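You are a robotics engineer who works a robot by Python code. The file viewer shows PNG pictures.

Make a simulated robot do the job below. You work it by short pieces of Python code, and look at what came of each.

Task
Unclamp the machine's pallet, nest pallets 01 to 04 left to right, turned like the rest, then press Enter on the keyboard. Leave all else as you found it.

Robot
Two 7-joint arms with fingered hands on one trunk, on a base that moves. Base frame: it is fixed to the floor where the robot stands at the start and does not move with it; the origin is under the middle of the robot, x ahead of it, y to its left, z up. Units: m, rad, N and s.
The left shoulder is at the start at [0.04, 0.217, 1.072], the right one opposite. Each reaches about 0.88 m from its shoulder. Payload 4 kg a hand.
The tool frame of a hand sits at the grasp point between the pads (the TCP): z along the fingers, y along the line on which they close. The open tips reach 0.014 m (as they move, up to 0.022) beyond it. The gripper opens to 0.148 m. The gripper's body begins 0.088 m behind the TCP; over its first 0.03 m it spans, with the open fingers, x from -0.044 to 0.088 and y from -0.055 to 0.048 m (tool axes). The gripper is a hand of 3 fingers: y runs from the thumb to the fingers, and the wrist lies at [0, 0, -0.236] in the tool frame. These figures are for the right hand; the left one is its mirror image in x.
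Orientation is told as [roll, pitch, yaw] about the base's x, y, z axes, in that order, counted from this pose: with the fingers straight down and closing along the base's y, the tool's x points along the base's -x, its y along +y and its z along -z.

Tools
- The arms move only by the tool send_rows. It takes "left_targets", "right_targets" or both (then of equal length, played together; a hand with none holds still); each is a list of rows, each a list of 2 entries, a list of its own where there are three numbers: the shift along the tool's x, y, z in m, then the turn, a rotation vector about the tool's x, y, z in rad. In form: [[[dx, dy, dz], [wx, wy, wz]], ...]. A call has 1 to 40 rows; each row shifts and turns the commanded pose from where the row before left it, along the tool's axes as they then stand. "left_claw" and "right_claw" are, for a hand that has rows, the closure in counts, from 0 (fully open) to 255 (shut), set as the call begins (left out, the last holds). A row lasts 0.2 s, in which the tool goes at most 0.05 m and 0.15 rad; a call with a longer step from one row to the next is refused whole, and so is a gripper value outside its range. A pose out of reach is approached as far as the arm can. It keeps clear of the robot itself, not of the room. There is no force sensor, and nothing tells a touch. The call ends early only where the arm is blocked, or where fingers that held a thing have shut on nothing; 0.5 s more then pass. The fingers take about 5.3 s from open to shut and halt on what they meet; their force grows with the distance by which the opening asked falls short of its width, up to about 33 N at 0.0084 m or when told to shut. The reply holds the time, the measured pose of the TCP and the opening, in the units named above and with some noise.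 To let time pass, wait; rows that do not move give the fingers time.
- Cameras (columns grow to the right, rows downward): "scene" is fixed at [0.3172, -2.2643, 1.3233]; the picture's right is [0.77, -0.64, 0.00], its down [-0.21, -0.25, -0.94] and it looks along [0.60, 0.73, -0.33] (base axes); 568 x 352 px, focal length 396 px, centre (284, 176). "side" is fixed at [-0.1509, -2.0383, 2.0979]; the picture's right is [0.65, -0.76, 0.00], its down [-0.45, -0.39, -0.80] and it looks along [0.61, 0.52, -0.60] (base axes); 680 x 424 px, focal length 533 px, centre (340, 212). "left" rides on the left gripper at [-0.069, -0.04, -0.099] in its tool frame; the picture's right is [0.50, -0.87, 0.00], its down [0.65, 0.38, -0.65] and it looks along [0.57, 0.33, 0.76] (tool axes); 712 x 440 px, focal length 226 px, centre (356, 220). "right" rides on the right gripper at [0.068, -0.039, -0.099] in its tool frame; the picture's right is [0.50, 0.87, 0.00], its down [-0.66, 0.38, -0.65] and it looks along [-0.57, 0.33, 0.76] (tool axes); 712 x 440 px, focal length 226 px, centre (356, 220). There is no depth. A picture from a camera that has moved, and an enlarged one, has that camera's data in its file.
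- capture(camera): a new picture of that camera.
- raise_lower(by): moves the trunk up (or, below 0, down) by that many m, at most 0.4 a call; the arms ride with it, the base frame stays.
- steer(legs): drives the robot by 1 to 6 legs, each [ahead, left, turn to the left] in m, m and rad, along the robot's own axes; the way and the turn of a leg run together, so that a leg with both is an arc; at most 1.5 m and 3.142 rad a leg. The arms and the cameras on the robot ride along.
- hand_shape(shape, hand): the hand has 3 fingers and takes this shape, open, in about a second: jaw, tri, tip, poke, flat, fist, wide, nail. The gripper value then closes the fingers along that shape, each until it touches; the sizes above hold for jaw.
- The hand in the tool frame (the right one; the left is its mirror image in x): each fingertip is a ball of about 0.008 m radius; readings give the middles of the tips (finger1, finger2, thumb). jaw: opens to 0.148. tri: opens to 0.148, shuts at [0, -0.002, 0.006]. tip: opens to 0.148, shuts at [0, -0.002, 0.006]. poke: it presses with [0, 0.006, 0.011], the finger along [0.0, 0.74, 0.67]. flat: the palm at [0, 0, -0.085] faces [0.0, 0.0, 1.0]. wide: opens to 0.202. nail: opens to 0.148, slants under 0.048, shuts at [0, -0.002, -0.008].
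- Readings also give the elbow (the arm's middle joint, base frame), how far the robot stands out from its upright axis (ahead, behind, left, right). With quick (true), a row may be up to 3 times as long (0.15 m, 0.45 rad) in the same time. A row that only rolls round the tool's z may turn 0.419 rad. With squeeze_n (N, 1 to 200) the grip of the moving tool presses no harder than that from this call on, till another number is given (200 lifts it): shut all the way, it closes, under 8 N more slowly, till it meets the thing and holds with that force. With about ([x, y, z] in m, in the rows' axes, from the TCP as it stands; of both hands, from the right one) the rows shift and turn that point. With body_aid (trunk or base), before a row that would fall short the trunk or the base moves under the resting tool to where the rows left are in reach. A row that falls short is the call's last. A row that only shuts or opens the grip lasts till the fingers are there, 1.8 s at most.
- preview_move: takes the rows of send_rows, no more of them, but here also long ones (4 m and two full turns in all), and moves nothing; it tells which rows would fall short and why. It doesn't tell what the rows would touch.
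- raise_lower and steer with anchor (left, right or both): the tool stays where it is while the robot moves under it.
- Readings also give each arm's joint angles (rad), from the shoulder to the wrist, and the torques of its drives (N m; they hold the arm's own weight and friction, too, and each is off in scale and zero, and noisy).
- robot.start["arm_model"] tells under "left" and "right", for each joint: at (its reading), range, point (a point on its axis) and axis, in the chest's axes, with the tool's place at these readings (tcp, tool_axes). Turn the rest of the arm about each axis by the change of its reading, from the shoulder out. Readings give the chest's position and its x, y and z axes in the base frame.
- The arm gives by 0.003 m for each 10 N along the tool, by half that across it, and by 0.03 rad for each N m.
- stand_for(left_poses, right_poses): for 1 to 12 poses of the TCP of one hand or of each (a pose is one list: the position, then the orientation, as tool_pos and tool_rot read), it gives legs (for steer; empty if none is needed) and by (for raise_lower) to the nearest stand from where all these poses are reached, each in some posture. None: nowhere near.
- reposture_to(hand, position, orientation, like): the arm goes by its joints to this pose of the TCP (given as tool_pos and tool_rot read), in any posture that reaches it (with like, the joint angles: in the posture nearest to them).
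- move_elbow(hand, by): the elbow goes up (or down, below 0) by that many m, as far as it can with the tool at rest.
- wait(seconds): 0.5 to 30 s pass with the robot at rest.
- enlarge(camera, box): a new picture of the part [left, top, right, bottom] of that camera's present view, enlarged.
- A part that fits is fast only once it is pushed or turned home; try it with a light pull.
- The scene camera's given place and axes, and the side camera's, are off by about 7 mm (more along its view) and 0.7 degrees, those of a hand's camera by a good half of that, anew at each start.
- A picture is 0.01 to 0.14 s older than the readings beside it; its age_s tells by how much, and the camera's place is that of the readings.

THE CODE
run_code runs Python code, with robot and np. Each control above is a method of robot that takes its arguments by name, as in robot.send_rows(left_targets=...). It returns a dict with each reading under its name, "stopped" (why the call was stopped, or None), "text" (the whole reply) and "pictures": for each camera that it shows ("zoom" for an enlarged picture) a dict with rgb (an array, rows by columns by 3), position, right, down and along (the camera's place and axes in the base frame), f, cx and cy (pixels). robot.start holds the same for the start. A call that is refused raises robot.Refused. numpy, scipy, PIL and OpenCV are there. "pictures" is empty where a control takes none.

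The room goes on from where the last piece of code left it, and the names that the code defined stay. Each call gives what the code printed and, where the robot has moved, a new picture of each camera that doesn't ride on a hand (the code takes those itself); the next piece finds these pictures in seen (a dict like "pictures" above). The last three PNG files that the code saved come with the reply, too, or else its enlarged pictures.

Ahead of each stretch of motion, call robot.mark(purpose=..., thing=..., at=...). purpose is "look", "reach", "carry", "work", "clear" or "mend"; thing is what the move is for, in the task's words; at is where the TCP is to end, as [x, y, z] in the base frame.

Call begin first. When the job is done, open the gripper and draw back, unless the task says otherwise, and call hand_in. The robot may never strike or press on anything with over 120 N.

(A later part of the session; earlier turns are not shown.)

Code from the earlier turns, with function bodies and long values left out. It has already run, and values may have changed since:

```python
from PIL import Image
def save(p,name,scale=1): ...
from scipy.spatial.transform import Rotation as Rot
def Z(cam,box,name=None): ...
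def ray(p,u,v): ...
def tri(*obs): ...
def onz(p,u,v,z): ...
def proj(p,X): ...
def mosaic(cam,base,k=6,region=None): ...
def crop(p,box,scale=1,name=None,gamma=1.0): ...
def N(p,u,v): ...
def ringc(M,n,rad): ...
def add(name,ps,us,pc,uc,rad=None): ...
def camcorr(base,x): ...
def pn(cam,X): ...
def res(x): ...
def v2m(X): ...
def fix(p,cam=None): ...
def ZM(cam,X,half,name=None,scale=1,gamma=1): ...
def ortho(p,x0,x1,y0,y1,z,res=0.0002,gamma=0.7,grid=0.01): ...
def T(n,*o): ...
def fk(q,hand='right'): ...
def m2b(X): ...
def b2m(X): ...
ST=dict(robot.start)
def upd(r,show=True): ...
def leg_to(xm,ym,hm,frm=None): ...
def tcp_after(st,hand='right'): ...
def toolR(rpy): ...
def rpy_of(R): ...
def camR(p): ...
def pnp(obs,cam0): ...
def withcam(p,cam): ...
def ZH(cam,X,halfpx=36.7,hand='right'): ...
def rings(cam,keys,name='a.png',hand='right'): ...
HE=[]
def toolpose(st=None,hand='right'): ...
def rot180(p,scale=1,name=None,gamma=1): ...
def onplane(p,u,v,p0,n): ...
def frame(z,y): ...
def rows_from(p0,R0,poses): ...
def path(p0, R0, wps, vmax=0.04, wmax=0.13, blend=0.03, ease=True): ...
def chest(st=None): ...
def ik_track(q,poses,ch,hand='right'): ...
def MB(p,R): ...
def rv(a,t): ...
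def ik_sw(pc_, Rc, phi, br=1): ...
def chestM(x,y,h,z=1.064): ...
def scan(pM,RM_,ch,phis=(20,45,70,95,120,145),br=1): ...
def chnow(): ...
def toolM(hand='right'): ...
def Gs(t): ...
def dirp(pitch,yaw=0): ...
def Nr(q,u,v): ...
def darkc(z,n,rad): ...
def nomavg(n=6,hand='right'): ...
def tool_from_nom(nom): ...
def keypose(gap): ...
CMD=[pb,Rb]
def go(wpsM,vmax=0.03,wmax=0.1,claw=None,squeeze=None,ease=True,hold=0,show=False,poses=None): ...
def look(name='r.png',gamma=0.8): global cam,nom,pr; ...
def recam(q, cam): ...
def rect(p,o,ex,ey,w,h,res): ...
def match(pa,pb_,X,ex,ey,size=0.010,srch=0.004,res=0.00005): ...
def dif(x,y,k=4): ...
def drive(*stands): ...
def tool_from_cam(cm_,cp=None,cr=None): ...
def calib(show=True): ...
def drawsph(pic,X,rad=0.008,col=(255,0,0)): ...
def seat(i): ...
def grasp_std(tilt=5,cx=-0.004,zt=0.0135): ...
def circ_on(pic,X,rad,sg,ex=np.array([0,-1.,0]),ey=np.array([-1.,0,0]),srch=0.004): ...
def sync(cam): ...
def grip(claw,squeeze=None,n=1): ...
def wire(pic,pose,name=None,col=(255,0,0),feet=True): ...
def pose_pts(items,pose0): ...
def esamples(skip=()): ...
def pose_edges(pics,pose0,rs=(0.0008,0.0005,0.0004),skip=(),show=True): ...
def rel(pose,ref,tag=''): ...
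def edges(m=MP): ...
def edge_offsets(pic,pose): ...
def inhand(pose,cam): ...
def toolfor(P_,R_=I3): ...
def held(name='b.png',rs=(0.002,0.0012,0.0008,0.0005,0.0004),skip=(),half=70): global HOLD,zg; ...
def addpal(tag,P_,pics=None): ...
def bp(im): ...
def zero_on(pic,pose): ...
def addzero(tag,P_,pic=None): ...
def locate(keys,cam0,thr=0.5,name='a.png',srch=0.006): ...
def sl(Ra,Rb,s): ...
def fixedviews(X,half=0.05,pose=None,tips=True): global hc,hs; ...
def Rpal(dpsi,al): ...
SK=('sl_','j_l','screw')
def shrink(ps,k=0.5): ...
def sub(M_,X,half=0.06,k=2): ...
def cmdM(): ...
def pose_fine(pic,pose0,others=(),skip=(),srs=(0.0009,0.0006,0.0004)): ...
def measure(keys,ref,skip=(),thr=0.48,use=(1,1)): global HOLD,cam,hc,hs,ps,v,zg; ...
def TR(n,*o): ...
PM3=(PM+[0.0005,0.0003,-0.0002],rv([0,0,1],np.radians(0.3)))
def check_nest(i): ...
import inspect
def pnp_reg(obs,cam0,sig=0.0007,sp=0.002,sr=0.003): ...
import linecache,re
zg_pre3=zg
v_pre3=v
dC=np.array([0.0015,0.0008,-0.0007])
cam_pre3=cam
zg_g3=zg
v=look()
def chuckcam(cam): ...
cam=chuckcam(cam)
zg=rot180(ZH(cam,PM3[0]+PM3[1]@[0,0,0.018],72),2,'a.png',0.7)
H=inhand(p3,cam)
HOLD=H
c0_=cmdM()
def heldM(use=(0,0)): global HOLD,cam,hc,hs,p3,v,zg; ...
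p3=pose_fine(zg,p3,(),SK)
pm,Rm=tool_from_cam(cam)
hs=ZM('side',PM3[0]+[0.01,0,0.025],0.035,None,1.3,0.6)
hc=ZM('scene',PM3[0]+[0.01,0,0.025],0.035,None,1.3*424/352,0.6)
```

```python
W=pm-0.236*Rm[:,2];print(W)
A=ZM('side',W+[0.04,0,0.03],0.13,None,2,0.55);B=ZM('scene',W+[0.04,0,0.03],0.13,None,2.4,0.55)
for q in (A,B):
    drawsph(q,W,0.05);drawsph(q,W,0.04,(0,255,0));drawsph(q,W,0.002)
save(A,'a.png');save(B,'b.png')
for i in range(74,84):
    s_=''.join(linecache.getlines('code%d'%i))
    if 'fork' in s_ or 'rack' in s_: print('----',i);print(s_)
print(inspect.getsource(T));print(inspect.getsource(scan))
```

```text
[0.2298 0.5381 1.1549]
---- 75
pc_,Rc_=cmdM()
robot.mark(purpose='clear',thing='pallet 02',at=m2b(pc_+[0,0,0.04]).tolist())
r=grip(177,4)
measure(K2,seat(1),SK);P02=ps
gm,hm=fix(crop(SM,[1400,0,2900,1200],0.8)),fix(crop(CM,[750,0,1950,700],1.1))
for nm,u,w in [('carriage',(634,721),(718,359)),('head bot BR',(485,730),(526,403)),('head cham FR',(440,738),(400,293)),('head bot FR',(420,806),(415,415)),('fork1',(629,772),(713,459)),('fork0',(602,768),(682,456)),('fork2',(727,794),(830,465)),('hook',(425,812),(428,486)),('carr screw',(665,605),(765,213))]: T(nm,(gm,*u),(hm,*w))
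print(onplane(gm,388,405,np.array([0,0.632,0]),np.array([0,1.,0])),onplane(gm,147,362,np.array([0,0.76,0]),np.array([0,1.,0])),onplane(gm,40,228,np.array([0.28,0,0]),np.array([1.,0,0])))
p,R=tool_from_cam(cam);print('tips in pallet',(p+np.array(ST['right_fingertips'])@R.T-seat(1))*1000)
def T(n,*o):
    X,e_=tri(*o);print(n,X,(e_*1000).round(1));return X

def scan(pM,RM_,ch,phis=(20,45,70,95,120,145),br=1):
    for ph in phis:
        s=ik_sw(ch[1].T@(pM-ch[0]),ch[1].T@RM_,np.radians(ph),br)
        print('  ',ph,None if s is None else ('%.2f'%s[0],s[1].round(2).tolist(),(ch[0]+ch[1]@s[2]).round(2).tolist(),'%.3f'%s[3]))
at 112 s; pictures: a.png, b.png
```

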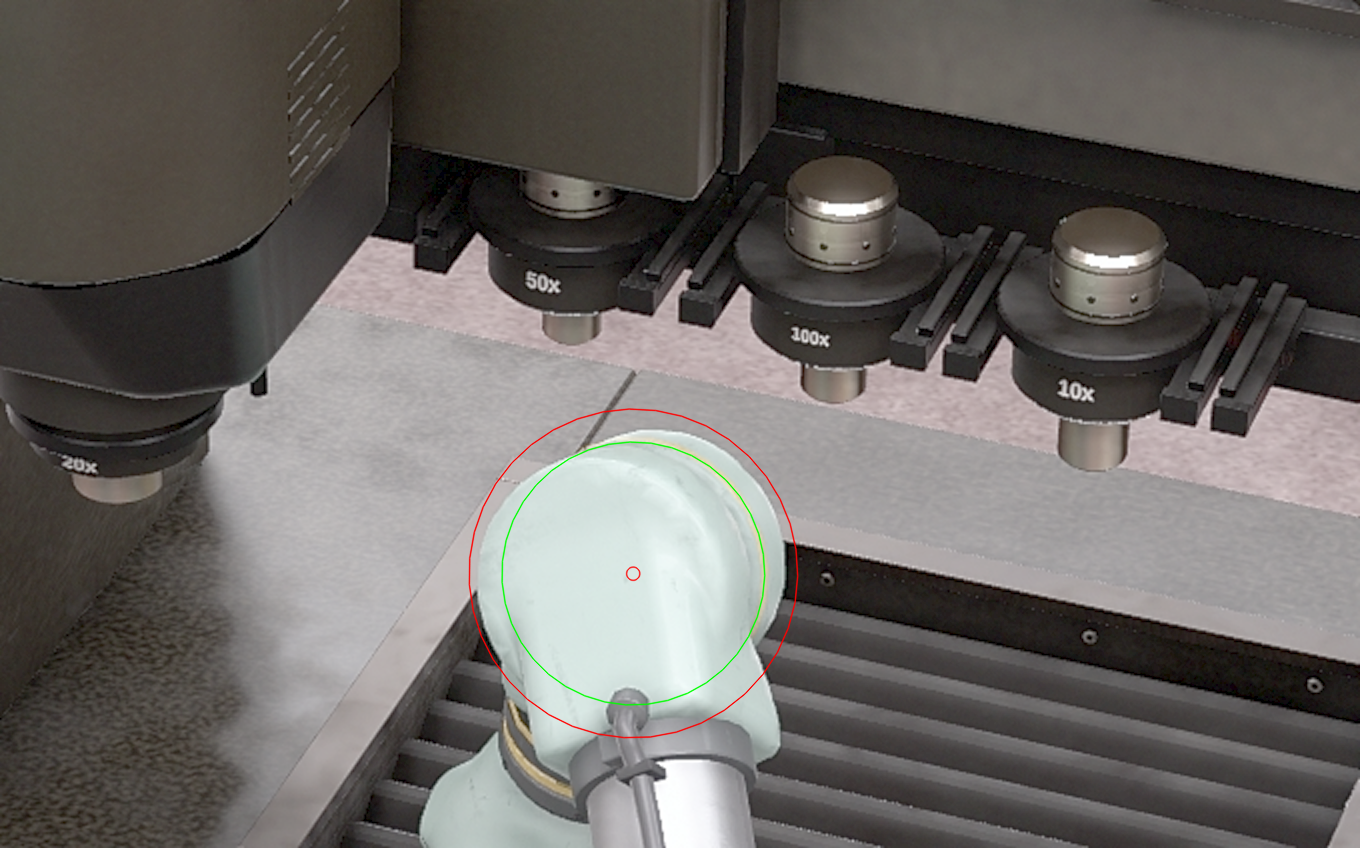

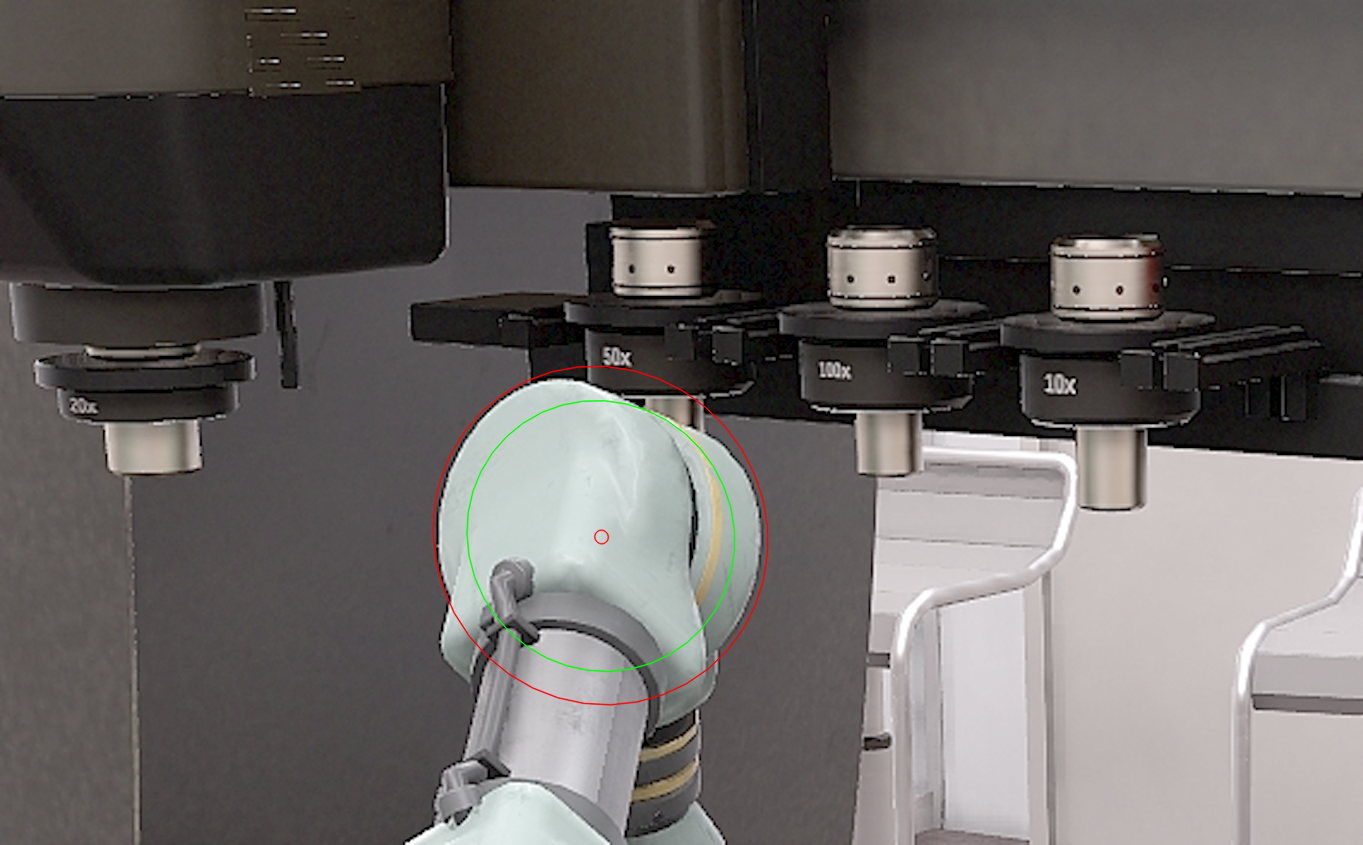

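```python
RK={}
for nm,a_,b_ in [('100x txt',(810,337),(834,371)),('50x txt',(543,283),(617,357)),('10x txt',(1076,390),(1060,384)),('fork a',(698,314),(728,348)),('fork b',(637,303),(680,345)),('fork c',(908,357),(904,357)),('fork d',(961,368),(949,359)),('100x hole',(824,246),(851,279)),('carr',(697,198),(712,193))]:
    RK[nm]=T(nm,(A,*a_),(B,*b_))
# vice geometry from the two pre-close hand pictures and the fixed cams
zA=withcam(zg_pre3,(cam_pre3[0],cam_pre3[1]*[-1,-1,1]));zB=zg_g3
PA=pose_fine(zA,(PM3[0]+[-0.0005,-0.0005,0.0005],PM3[1]));PB=pose_fine(zB,PM3,(),SK)
def inP(pic,P_):
    q=dict(pic);q.update(position=P_[1].T@(pic['position']-P_[0]),right=P_[1].T@pic['right'],down=P_[1].T@pic['down'],along=P_[1].T@pic['along']);return q
qA,qB=inP(zA,PA),inP(zB,PB)
print('jaw bottom FR',onz(qA,857,473,0.0262)*1000,onz(qB,841,394,0.0262)*1000)
xj=onz(qB,841,394,0.0262)[0]
for nm,a_,b_ in [('jaw top FL',(768,352),(757,277)),('jaw top FR',(806,370),(794,292)),('jaw bot FL',(773,425),(765,355))]:
    print(nm,onplane(qA,*a_,np.array([xj,0,0]),np.array([1.,0,0]))*1000,onplane(qB,*b_,np.array([xj,0,0]),np.array([1.,0,0]))*1000)
for nm,a_,b_ in [('head face centre',(1015,423),(997,346)),('head face top',(1026,398),(1005,322)),('screw at jaw',(897,370),(884,305))]:
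    print(nm,onplane(qA,*a_,np.array([0.0139,0,0]),np.array([1.,0,0]))*1000,onplane(qB,*b_,np.array([0.0139,0,0]),np.array([1.,0,0]))*1000)
print('base FR top',onplane(qA,944,540,np.array([0.0012,0,0]),np.array([1.,0,0]))*1000,onplane(qB,924,452,np.array([0.0012,0,0]),np.array([1.,0,0]))*1000)
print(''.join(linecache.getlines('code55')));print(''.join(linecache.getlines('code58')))
```

```text
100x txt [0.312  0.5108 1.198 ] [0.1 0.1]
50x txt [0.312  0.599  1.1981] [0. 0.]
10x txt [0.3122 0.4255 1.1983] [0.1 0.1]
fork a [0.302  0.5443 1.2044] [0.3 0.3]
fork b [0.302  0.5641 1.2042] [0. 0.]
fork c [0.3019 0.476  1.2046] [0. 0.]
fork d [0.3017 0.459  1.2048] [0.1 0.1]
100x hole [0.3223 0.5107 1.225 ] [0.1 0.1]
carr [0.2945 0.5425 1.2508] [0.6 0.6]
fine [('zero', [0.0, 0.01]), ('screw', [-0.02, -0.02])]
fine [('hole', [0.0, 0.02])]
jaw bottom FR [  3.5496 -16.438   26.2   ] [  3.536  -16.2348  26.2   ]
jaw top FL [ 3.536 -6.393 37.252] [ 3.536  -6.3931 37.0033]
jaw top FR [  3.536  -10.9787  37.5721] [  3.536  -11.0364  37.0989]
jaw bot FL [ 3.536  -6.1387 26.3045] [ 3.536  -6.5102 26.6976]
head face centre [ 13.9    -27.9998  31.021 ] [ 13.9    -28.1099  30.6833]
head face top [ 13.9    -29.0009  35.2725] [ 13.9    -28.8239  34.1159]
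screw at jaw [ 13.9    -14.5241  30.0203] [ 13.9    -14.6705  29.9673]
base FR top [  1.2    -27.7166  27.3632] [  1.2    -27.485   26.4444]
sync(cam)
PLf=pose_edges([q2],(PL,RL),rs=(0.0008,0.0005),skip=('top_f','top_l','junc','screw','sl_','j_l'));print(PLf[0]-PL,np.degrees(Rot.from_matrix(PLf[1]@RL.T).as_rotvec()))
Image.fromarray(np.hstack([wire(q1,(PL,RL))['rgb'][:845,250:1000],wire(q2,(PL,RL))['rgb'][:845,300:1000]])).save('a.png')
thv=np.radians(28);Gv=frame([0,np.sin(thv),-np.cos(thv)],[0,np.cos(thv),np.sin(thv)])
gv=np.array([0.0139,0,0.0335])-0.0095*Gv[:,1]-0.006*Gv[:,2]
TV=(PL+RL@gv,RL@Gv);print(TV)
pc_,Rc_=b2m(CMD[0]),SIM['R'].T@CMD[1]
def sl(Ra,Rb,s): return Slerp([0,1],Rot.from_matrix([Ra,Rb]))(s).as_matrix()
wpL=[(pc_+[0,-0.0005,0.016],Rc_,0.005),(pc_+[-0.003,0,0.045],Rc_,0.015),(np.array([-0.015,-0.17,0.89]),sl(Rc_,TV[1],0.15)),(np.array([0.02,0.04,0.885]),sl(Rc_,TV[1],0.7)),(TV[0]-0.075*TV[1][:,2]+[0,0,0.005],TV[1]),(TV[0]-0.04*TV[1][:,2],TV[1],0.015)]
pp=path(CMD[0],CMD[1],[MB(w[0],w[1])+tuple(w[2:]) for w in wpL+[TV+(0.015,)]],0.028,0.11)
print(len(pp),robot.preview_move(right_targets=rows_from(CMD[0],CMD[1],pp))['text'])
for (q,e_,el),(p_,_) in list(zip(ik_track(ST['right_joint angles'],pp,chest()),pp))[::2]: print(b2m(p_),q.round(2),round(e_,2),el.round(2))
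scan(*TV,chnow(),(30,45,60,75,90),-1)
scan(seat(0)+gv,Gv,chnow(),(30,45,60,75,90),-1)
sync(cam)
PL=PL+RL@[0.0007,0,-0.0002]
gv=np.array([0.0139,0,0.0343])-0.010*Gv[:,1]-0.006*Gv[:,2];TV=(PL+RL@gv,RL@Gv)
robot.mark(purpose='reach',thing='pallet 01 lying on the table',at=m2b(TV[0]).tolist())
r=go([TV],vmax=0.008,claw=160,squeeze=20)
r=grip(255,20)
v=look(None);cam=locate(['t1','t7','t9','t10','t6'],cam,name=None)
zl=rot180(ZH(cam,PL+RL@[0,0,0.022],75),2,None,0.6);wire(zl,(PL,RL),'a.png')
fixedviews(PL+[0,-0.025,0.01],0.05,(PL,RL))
at 112 s; pictures: none, as the robot has not moved
```

```python
tf,ts=np.radians(3),np.radians(12.5)
G3=frame([np.tan(tf),np.tan(ts),-1],rv([0,0,1],np.radians(-0.5))@[0,1,0])
g3v=np.array([0.0139,0,0.0341])-0.0092*G3[:,1]-0.006*G3[:,2]
print('thumb tip',(g3v+G3@[0,-0.026,0.006])*1000,'knuckle',(g3v+G3@[0,-0.061,-0.048])*1000,'f',(g3v+G3@[0.0135,0.008,0.006])*1000,(g3v+G3@[-0.0135,0.008,0.006])*1000)
T3=(PM3[0]+PM3[1]@g3v,PM3[1]@G3);print('wrist',T3[0]-0.236*T3[1][:,2])
va,vb=recam(v_pre3,cam_pre3),recam(v,cam)
for nm,a_,b_ in [('dot',(832,547),(864,426)),('BL',(813,475),(832,350)),('BR',(879,501),(922,369)),('FR',(885,548),(936,410))]: T('FR post '+nm,(va,*a_),(vb,*b_))
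pp=path(CMD[0],CMD[1],[MB(*T3)],0.005,0.03);print(len(pp),robot.preview_move(right_targets=rows_from(CMD[0],CMD[1],pp))['text'])
robot.mark(purpose='mend',thing='grip on pallet 03',at=m2b(T3[0]).tolist())
r=grip(175,20)
def chuckM(g=None):
    global cam,v,zg,p3,hs,hc,pm,Rm
    g=PM3 if g is None else g
    v=look();cam=chuckcam((cam[0]+dC,cam[1]));pm,Rm=tool_from_cam(cam);print('tool true-cmd',(pm-cmdM()[0])*1000,Rot.from_matrix(Rm@cmdM()[1].T).as_rotvec())
    zg=rot180(ZH(cam,g[0]+[0,0,0.016],80),2,None,0.7)
    hs=ZM('side',g[0]+[0,0,0.01],0.05,None,1.3,0.6);hc=ZM('scene',g[0]+[0,0,0.01],0.05,None,1.3*424/352,0.6)
    p3=pose_fine(zg,g,(),SK);rel(p3,PM3[0]);wire(zg,p3,'a.png')
    Image.fromarray(np.hstack([wire(hs,p3)['rgb'][:550,80:800],wire(hc,p3)['rgb'][:550,80:800]])).save('c.png')
    print('tips in pallet',(((pm+np.array(ST['right_fingertips'])@Rm.T)-p3[0])@p3[1]*1000).round(1).tolist())
chuckM()
```

```text
thumb tip [ 13.9844 -34.3665  26.4856] knuckle [ 11.309  -80.2101  71.5655] f [ 0.4206 -1.0539 33.1599] [27.3852 -1.2892 34.5209]
wrist [0.2587 0.5369 1.1504]
FR post dot [0.239  0.5106 0.9583] [0.5 0.5]
FR post BL [0.2489 0.5152 0.9621] [0.7 0.7]
FR post BR [0.2489 0.5061 0.9627] [0.6 0.6]
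FR post FR [0.2398 0.506  0.9632] [0.7 0.7]
8 every row is in reach
right fingertips at the last pose, as now bent (base frame): [[0.943, -1.125, 0.922], [0.967, -1.125, 0.924], [0.965, -1.147, 0.918]]
rows 1 t 113.9 stopped None err mm [-0.7 -0.9 -0.5] rot [ 0.0022 -0.0043  0.0029] q [1.382, 0.634, -0.768, 1.131, 2.039, -2.325, -0.271] gap 0.0472 tips [[0.0272, 0.0166, 0.0056], [-0.0272, 0.0151, 0.0047], [-0.0004, -0.031, 0.0062]] tq [18.94, 2.37, 4.16, 2.95, 0.15, 0.13, -0.01]
nom-cmd mm [-0.7 -1.3  0.9] [ 0.0023 -0.004   0.0016]
cF [ 0.55 -0.21  0.  ] 0.33
cR [ 0.57 -0.13  0.  ] 0.6
tool true-cmd [-0.0487 -0.5377  0.4634] [ 0.0023 -0.004   0.0016]
fine [('zero', [-0.0, 0.0])]
 mm [-1.46  0.64  0.56] deg [ 0.7  -0.15  0.93]
tips in pallet [[-12.2, 3.7, 38.3], [41.0, 6.3, 49.3], [20.3, -40.6, 34.6]]
at 114 s; pictures: scene, side, r.png, a.png, c.png
```

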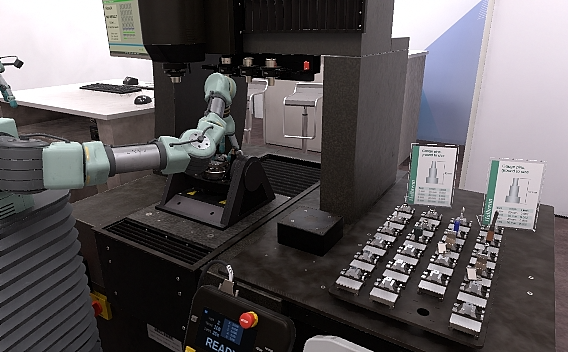

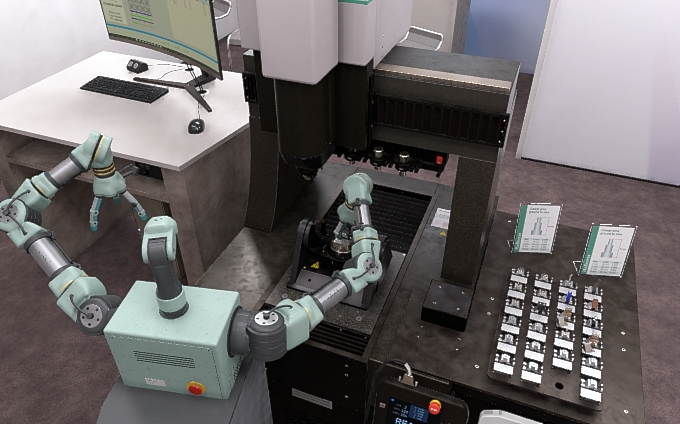

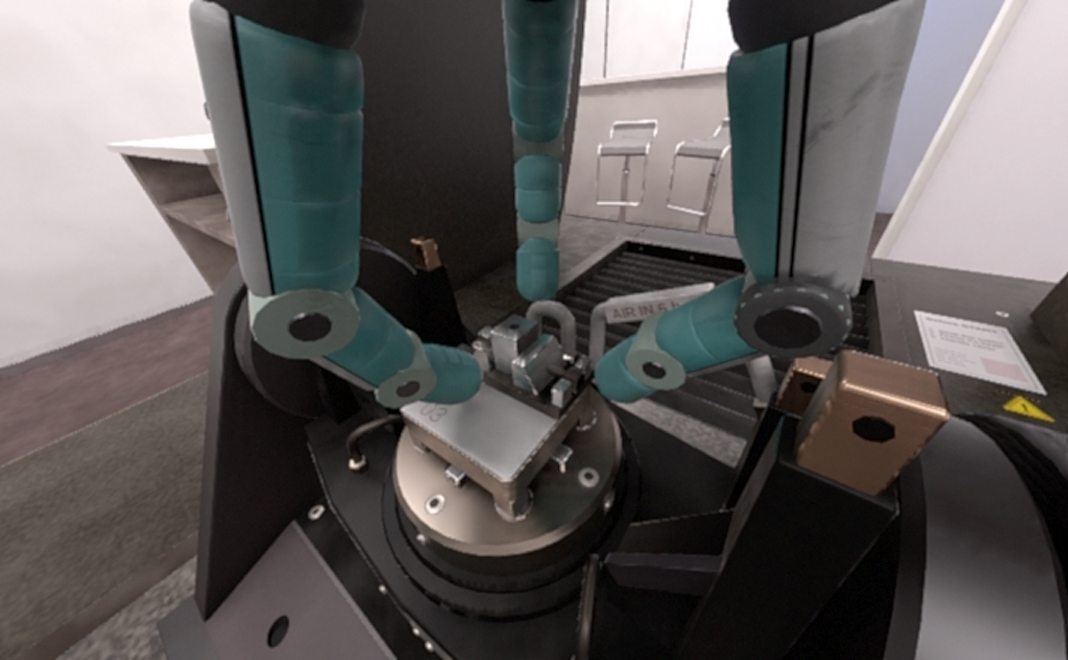

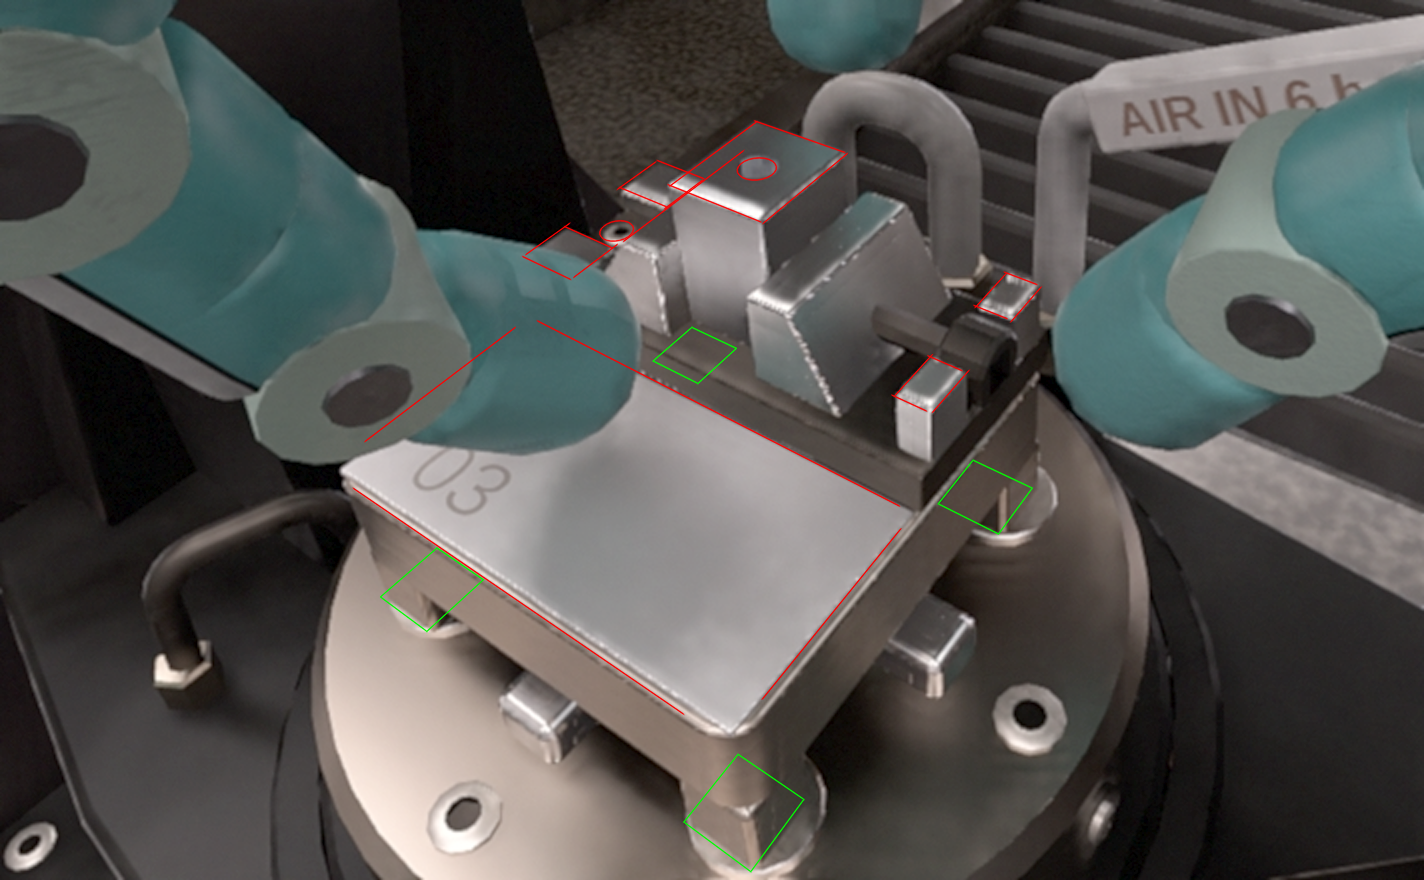

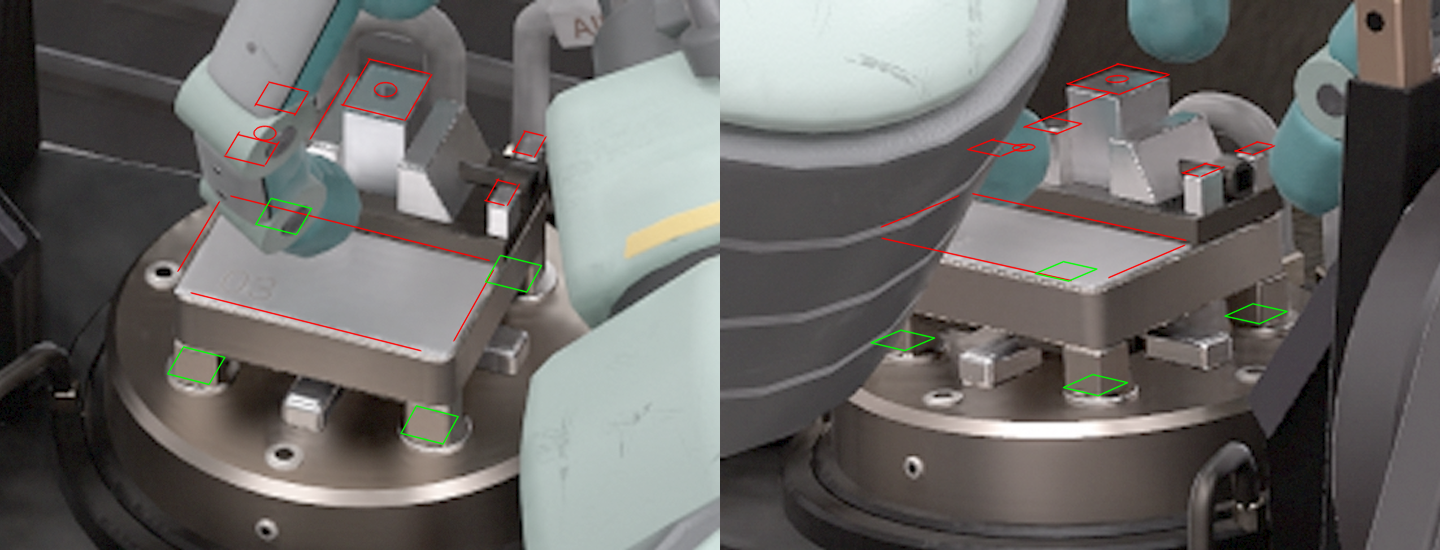

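```python
sync(cam)
P3=(PM3[0]+[-0.0009,0.0007,0.0003],rv([0,0,1],np.radians(0.8)));T3=(P3[0]+P3[1]@g3v,P3[1]@G3)
r=go([T3],vmax=0.004,wmax=0.045)
chuckM((PM3[0]+[-0.0013,0.0005,0.0003],rv([0,0,1],np.radians(0.9))))
W=pm-0.236*Rm[:,2];print(W)
A=ZM('side',W+[0.03,0,0.02],0.1,None,1.3,0.55);B=ZM('scene',W+[0.03,0,0.02],0.1,None,1.3*424/352,0.55)
Image.fromarray(np.hstack([A['rgb'][:550,80:800],B['rgb'][:550,80:800]])).save('c.png')
```

```text
rows 6 t 115.5 stopped None err mm [ 0.1 -0.5  0. ] rot [-0.004   0.0031 -0.0004] q [1.45, 0.569, -0.831, 0.909, 2.131, -2.396, -0.206] gap 0.047 tips [[0.0272, 0.0166, 0.0056], [-0.0272, 0.0151, 0.0047], [-0.0004, -0.031, 0.0062]] tq [20.11, 0.7, 3.74, 3.13, 0.28, 0.09, 0.02]
nom-cmd mm [-1.2  0.6 -1. ] [-0.0034  0.0031 -0.0006]
cF [-0.7 -0.2  0. ] 0.3
cR [-1.22  0.44  0.  ] 0.58
tool true-cmd [ 1.0394  1.0792 -1.4161] [-0.0034  0.0031 -0.0006]
fine [('screw', [-0.0, -0.02])]
 mm [-1.22  0.57 -0.83] deg [-0.15 -0.01  0.74]
tips in pallet [[-11.9, 8.5, 34.5], [42.4, 6.4, 37.6], [15.8, -38.1, 24.9]]
[0.2601 0.5395 1.1495]
at 115 s; pictures: scene, side, r.png, a.png, c.png
```

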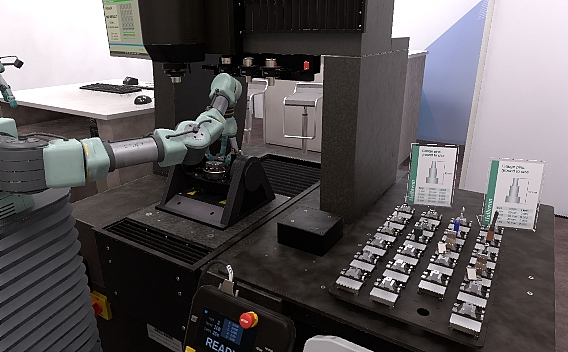

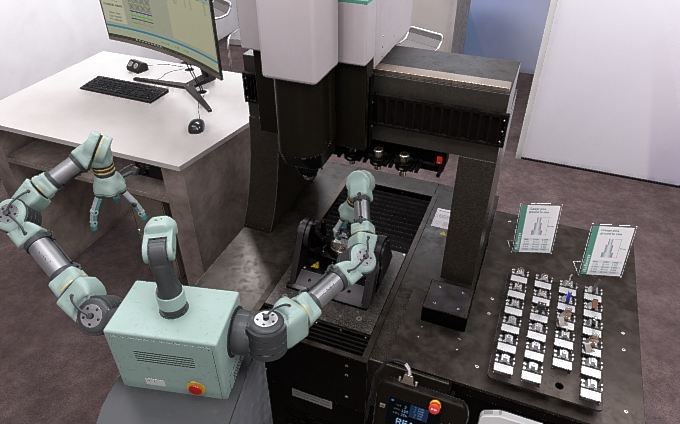

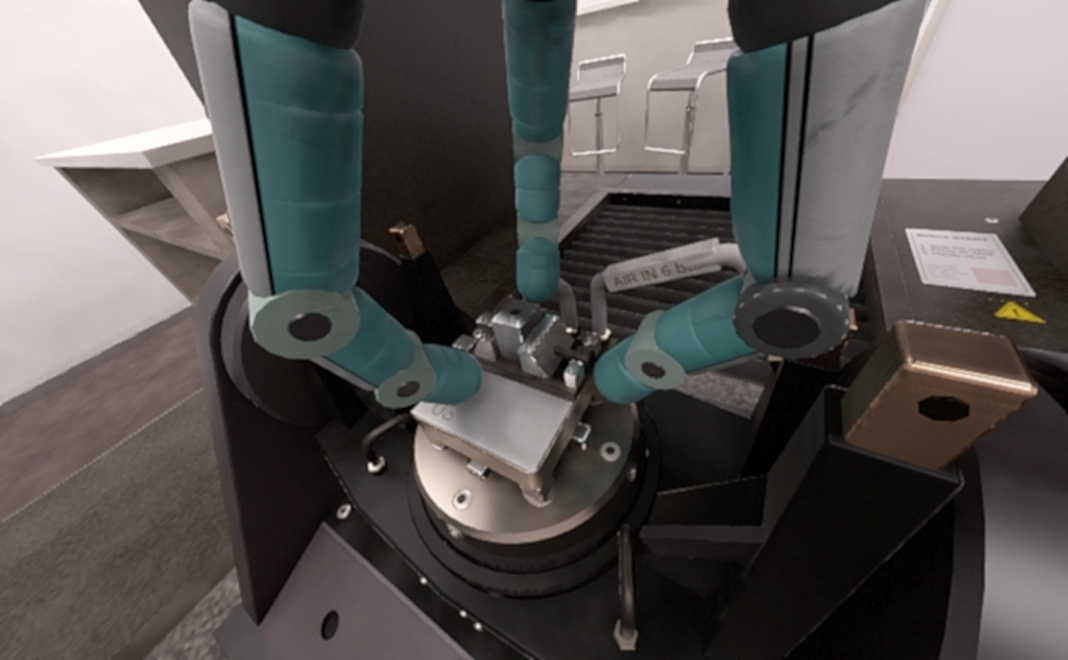

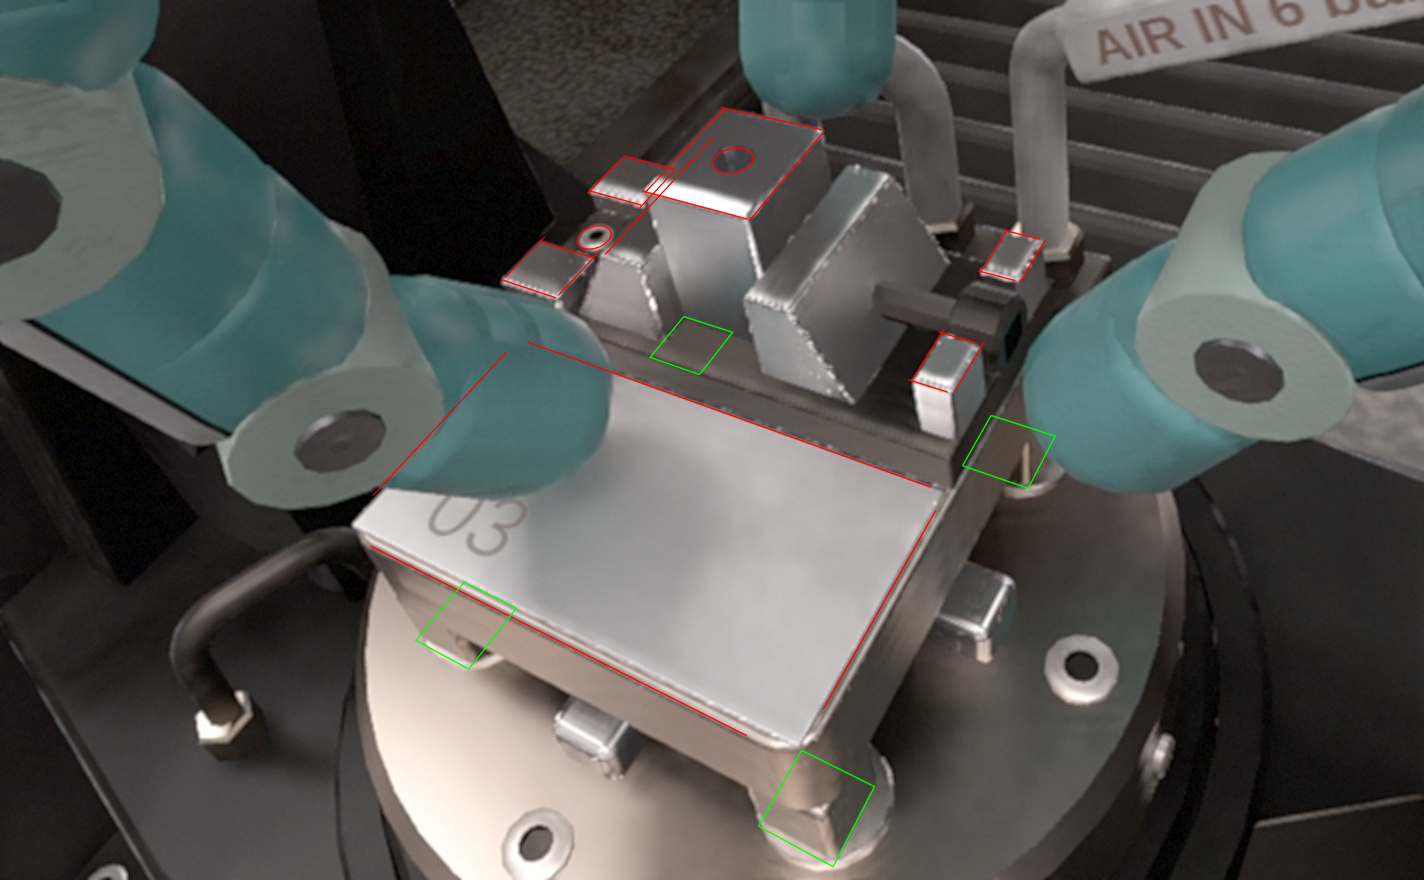

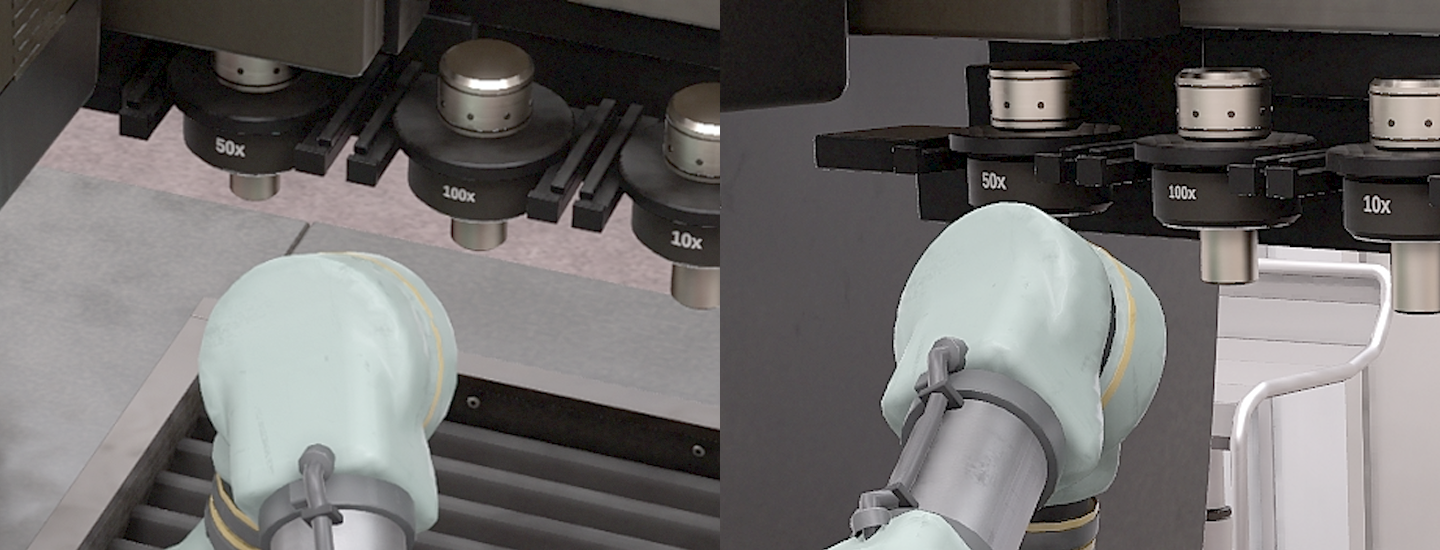

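```python
c0_=cmdM()
tgt=MB(c0_[0]+[-0.0004,-0.0012,0.0001],c0_[1])
r=go(None,claw=255,squeeze=20,poses=[tuple(tgt)]*8)
chuckM((PM3[0]+[-0.0005,0.0008,-0.0005],rv([0,0,1],np.radians(0.9))))
```

```text
rows 8 t 117.6 stopped None err mm [-1.5  0.  -0.8] rot [-0.004   0.0031 -0.0004] q [1.449, 0.574, -0.831, 0.915, 2.135, -2.398, -0.206] gap 0.0281 tips [[0.017, 0.0055, 0.0065], [-0.0137, 0.0073, 0.0056], [-0.0004, -0.0237, 0.0041]] tq [19.58, -0.46, 3.56, 3.0, 0.46, 0.42, -0.03]
nom-cmd mm [-1.6  0.7  0.1] [-0.0021  0.0032 -0.0004]
cF [-0.33  1.69  0.  ] 0.31
cR [-0.38  1.73  0.  ] 0.58
tool true-cmd [-0.0181 -0.3871 -0.3373] [-0.0021  0.0032 -0.0004]
fine [('zero', [0.0, 0.0]), ('screw', [-0.01, -0.01])]
 mm [-1.68  0.93  0.81] deg [-0.1   0.36  0.72]
tips in pallet [[-2.9, -5.2, 31.2], [27.7, -3.9, 34.1], [14.5, -34.4, 28.2]]
at 118 s; pictures: scene, side, r.png, a.png, c.png
```

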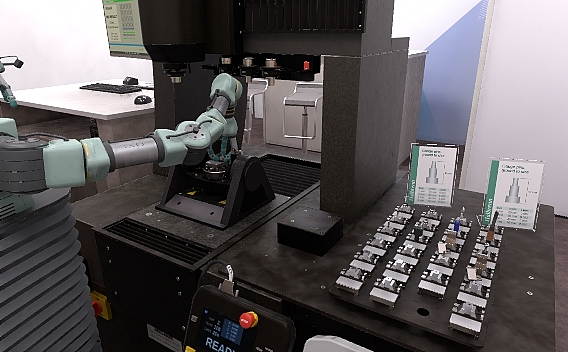

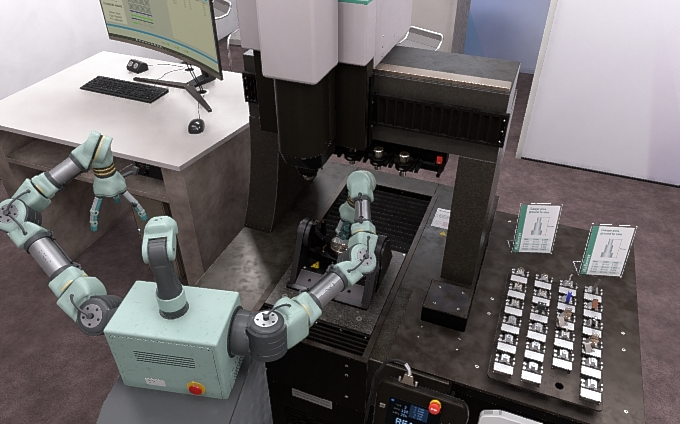

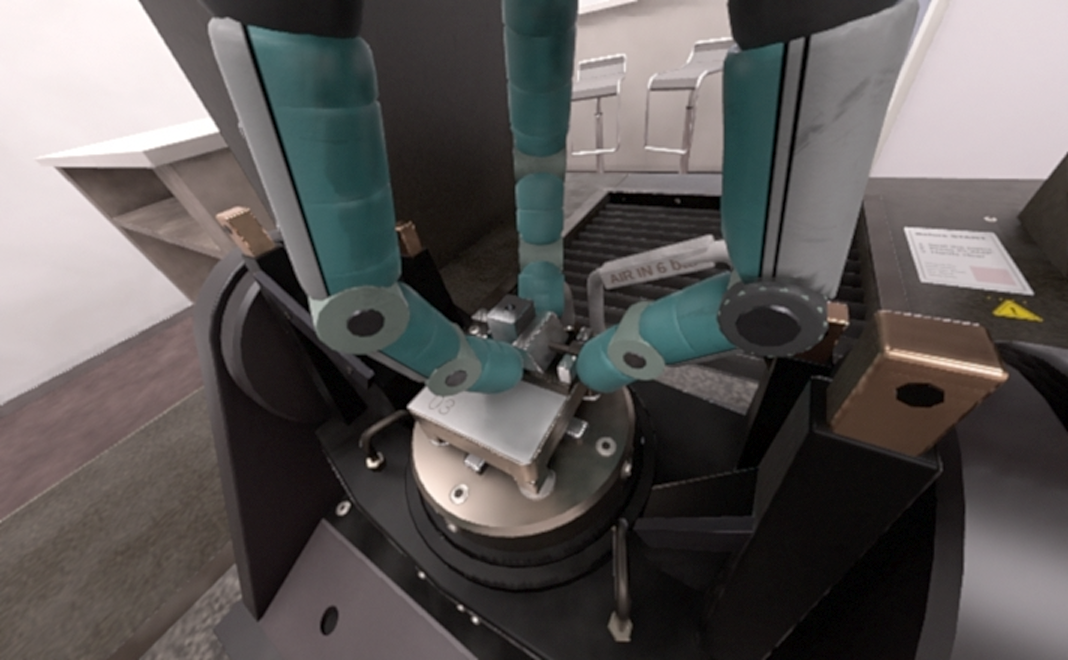

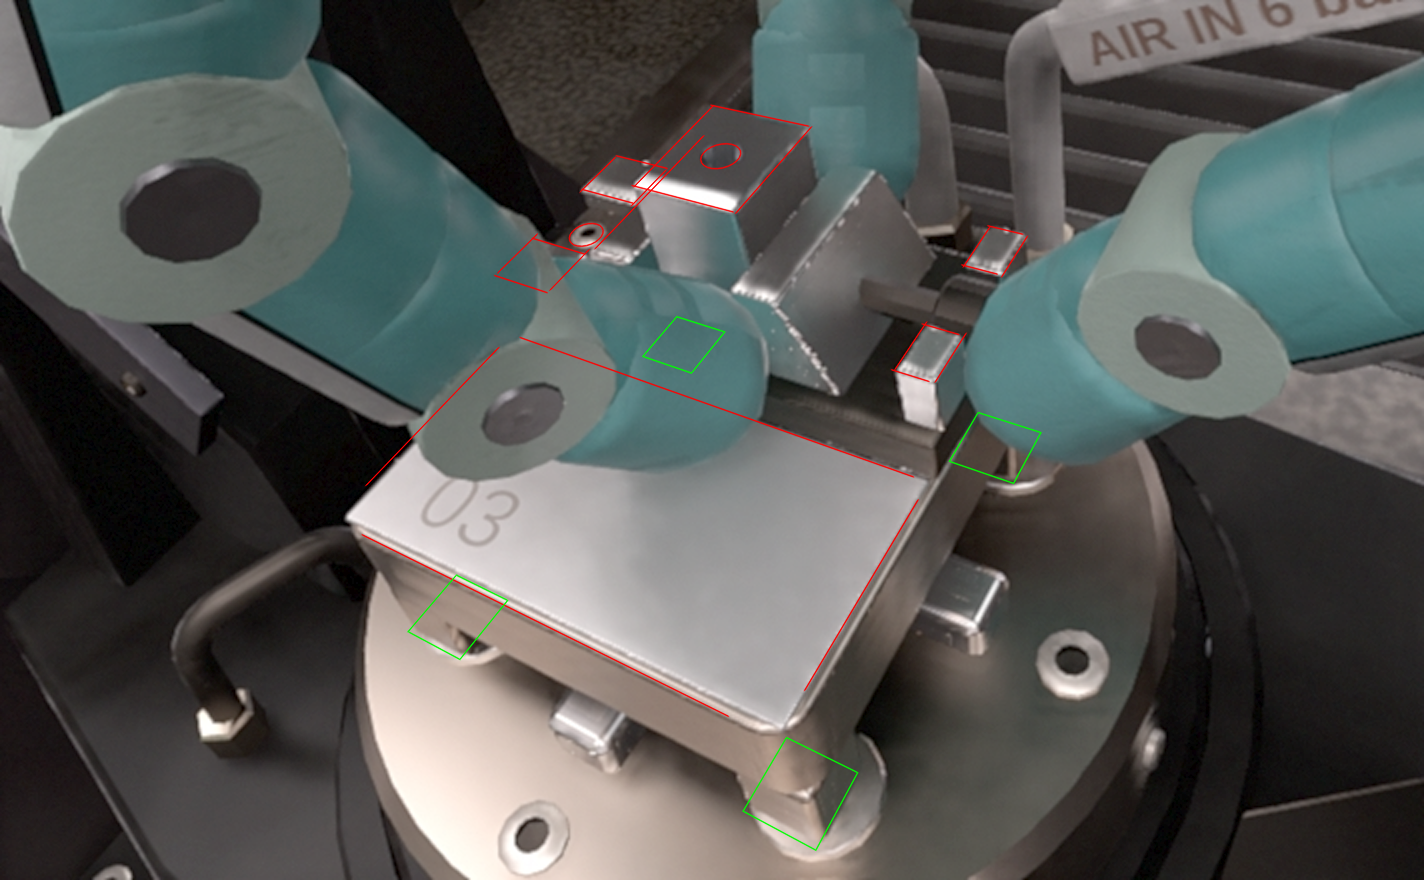

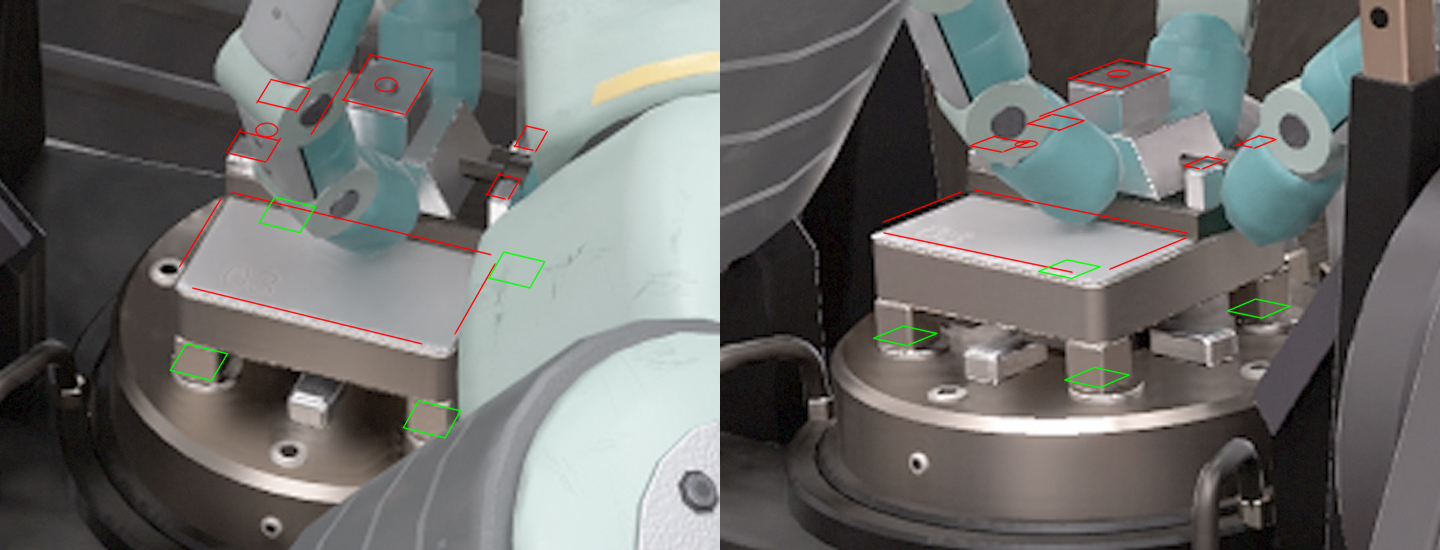

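```python
p3=pose_fine(zg,p3,(hs,hc),SK);rel(p3,PM3[0]);HOLD=inhand(p3,cam)
c0_=cmdM()
robot.mark(purpose='carry',thing='pallet 03',at=m2b(toolfor(seat(2))[0]).tolist())
r=go([(c0_[0]+[0.0008,-0.0009,0.006],c0_[1])],vmax=0.0025)
def heldM(use=(1,1)):
    global cam,v,zg,p3,HOLD,hs,hc,pm,Rm
    v=look(None);cam=chuckcam((cam[0]+dC,cam[1]));pm,Rm=tool_from_cam(cam);print('tool true-cmd',(pm-cmdM()[0])*1000,Rot.from_matrix(Rm@cmdM()[1].T).as_rotvec())
    g=(pm+Rm@HOLD[0],Rm@HOLD[1]);zg=rot180(ZH(cam,g[0]+[0,0,0.014],82),2,None,0.7)
    hs=ZM('side',g[0]+[0,0,0.005],0.055,None,1.3,0.6);hc=ZM('scene',g[0]+[0,0,0.005],0.055,None,1.3*424/352,0.6)
    p3=pose_fine(zg,g,[q for q,u in zip((hs,hc),use) if u],SK);rel(p3,PM3[0]);wire(zg,p3,'a.png');H=inhand(p3,cam)
    print('in-hand',(H[0]+H[1]@[0.014,0,.037]-HOLD[0]-HOLD[1]@[0.014,0,.037])*1000,np.degrees(Rot.from_matrix(H[1]@HOLD[1].T).as_rotvec()));HOLD=H
    Image.fromarray(np.hstack([wire(hs,p3)['rgb'][:550,80:800],wire(hc,p3)['rgb'][:550,80:800]])).save('c.png')
    print('tips in pallet',(((pm+np.array(ST['right_fingertips'])@Rm.T)-p3[0])@p3[1]*1000).round(1).tolist())
heldM()
```

```text
fine [('zero', [0.12, 0.24]), ('screw', [-0.03, 0.01]), ('zero', [-0.25, -0.59])]
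 mm [-1.41  0.91  0.67] deg [-0.36 -0.43  0.49]
rows 5 t 119.1 stopped None err mm [-0.8  1.6 -1.3] rot [-0.004   0.0031 -0.0004] q [1.464, 0.569, -0.836, 0.899, 2.143, -2.409, -0.204] gap 0.0267 tips [[0.0167, 0.0043, 0.0048], [-0.0151, 0.004, 0.0049], [0.0003, -0.0193, 0.0015]] tq [21.65, 0.0, 4.04, 3.29, 0.39, 0.33, -0.02]
nom-cmd mm [-1.3  1.3 -0.8] [-0.005   0.004  -0.0004]
cF [-0.42  0.88  0.  ] 0.3
cR [-0.68  1.03  0.  ] 0.57
tool true-cmd [ 0.5479  0.9122 -1.248 ] [-0.005   0.004  -0.0004]
fine []
 mm [0.14 0.94 6.06] deg [ 0.98 -0.74  2.44]
in-hand [ 0.0043 -0.6636 -0.5585] [-1.5842  0.0595 -1.916 ]
tips in pallet [[-2.7, -5.7, 32.6], [29.1, -7.1, 33.6], [12.8, -30.1, 31.8]]
at 119 s; pictures: scene, side, a.png, c.png
```

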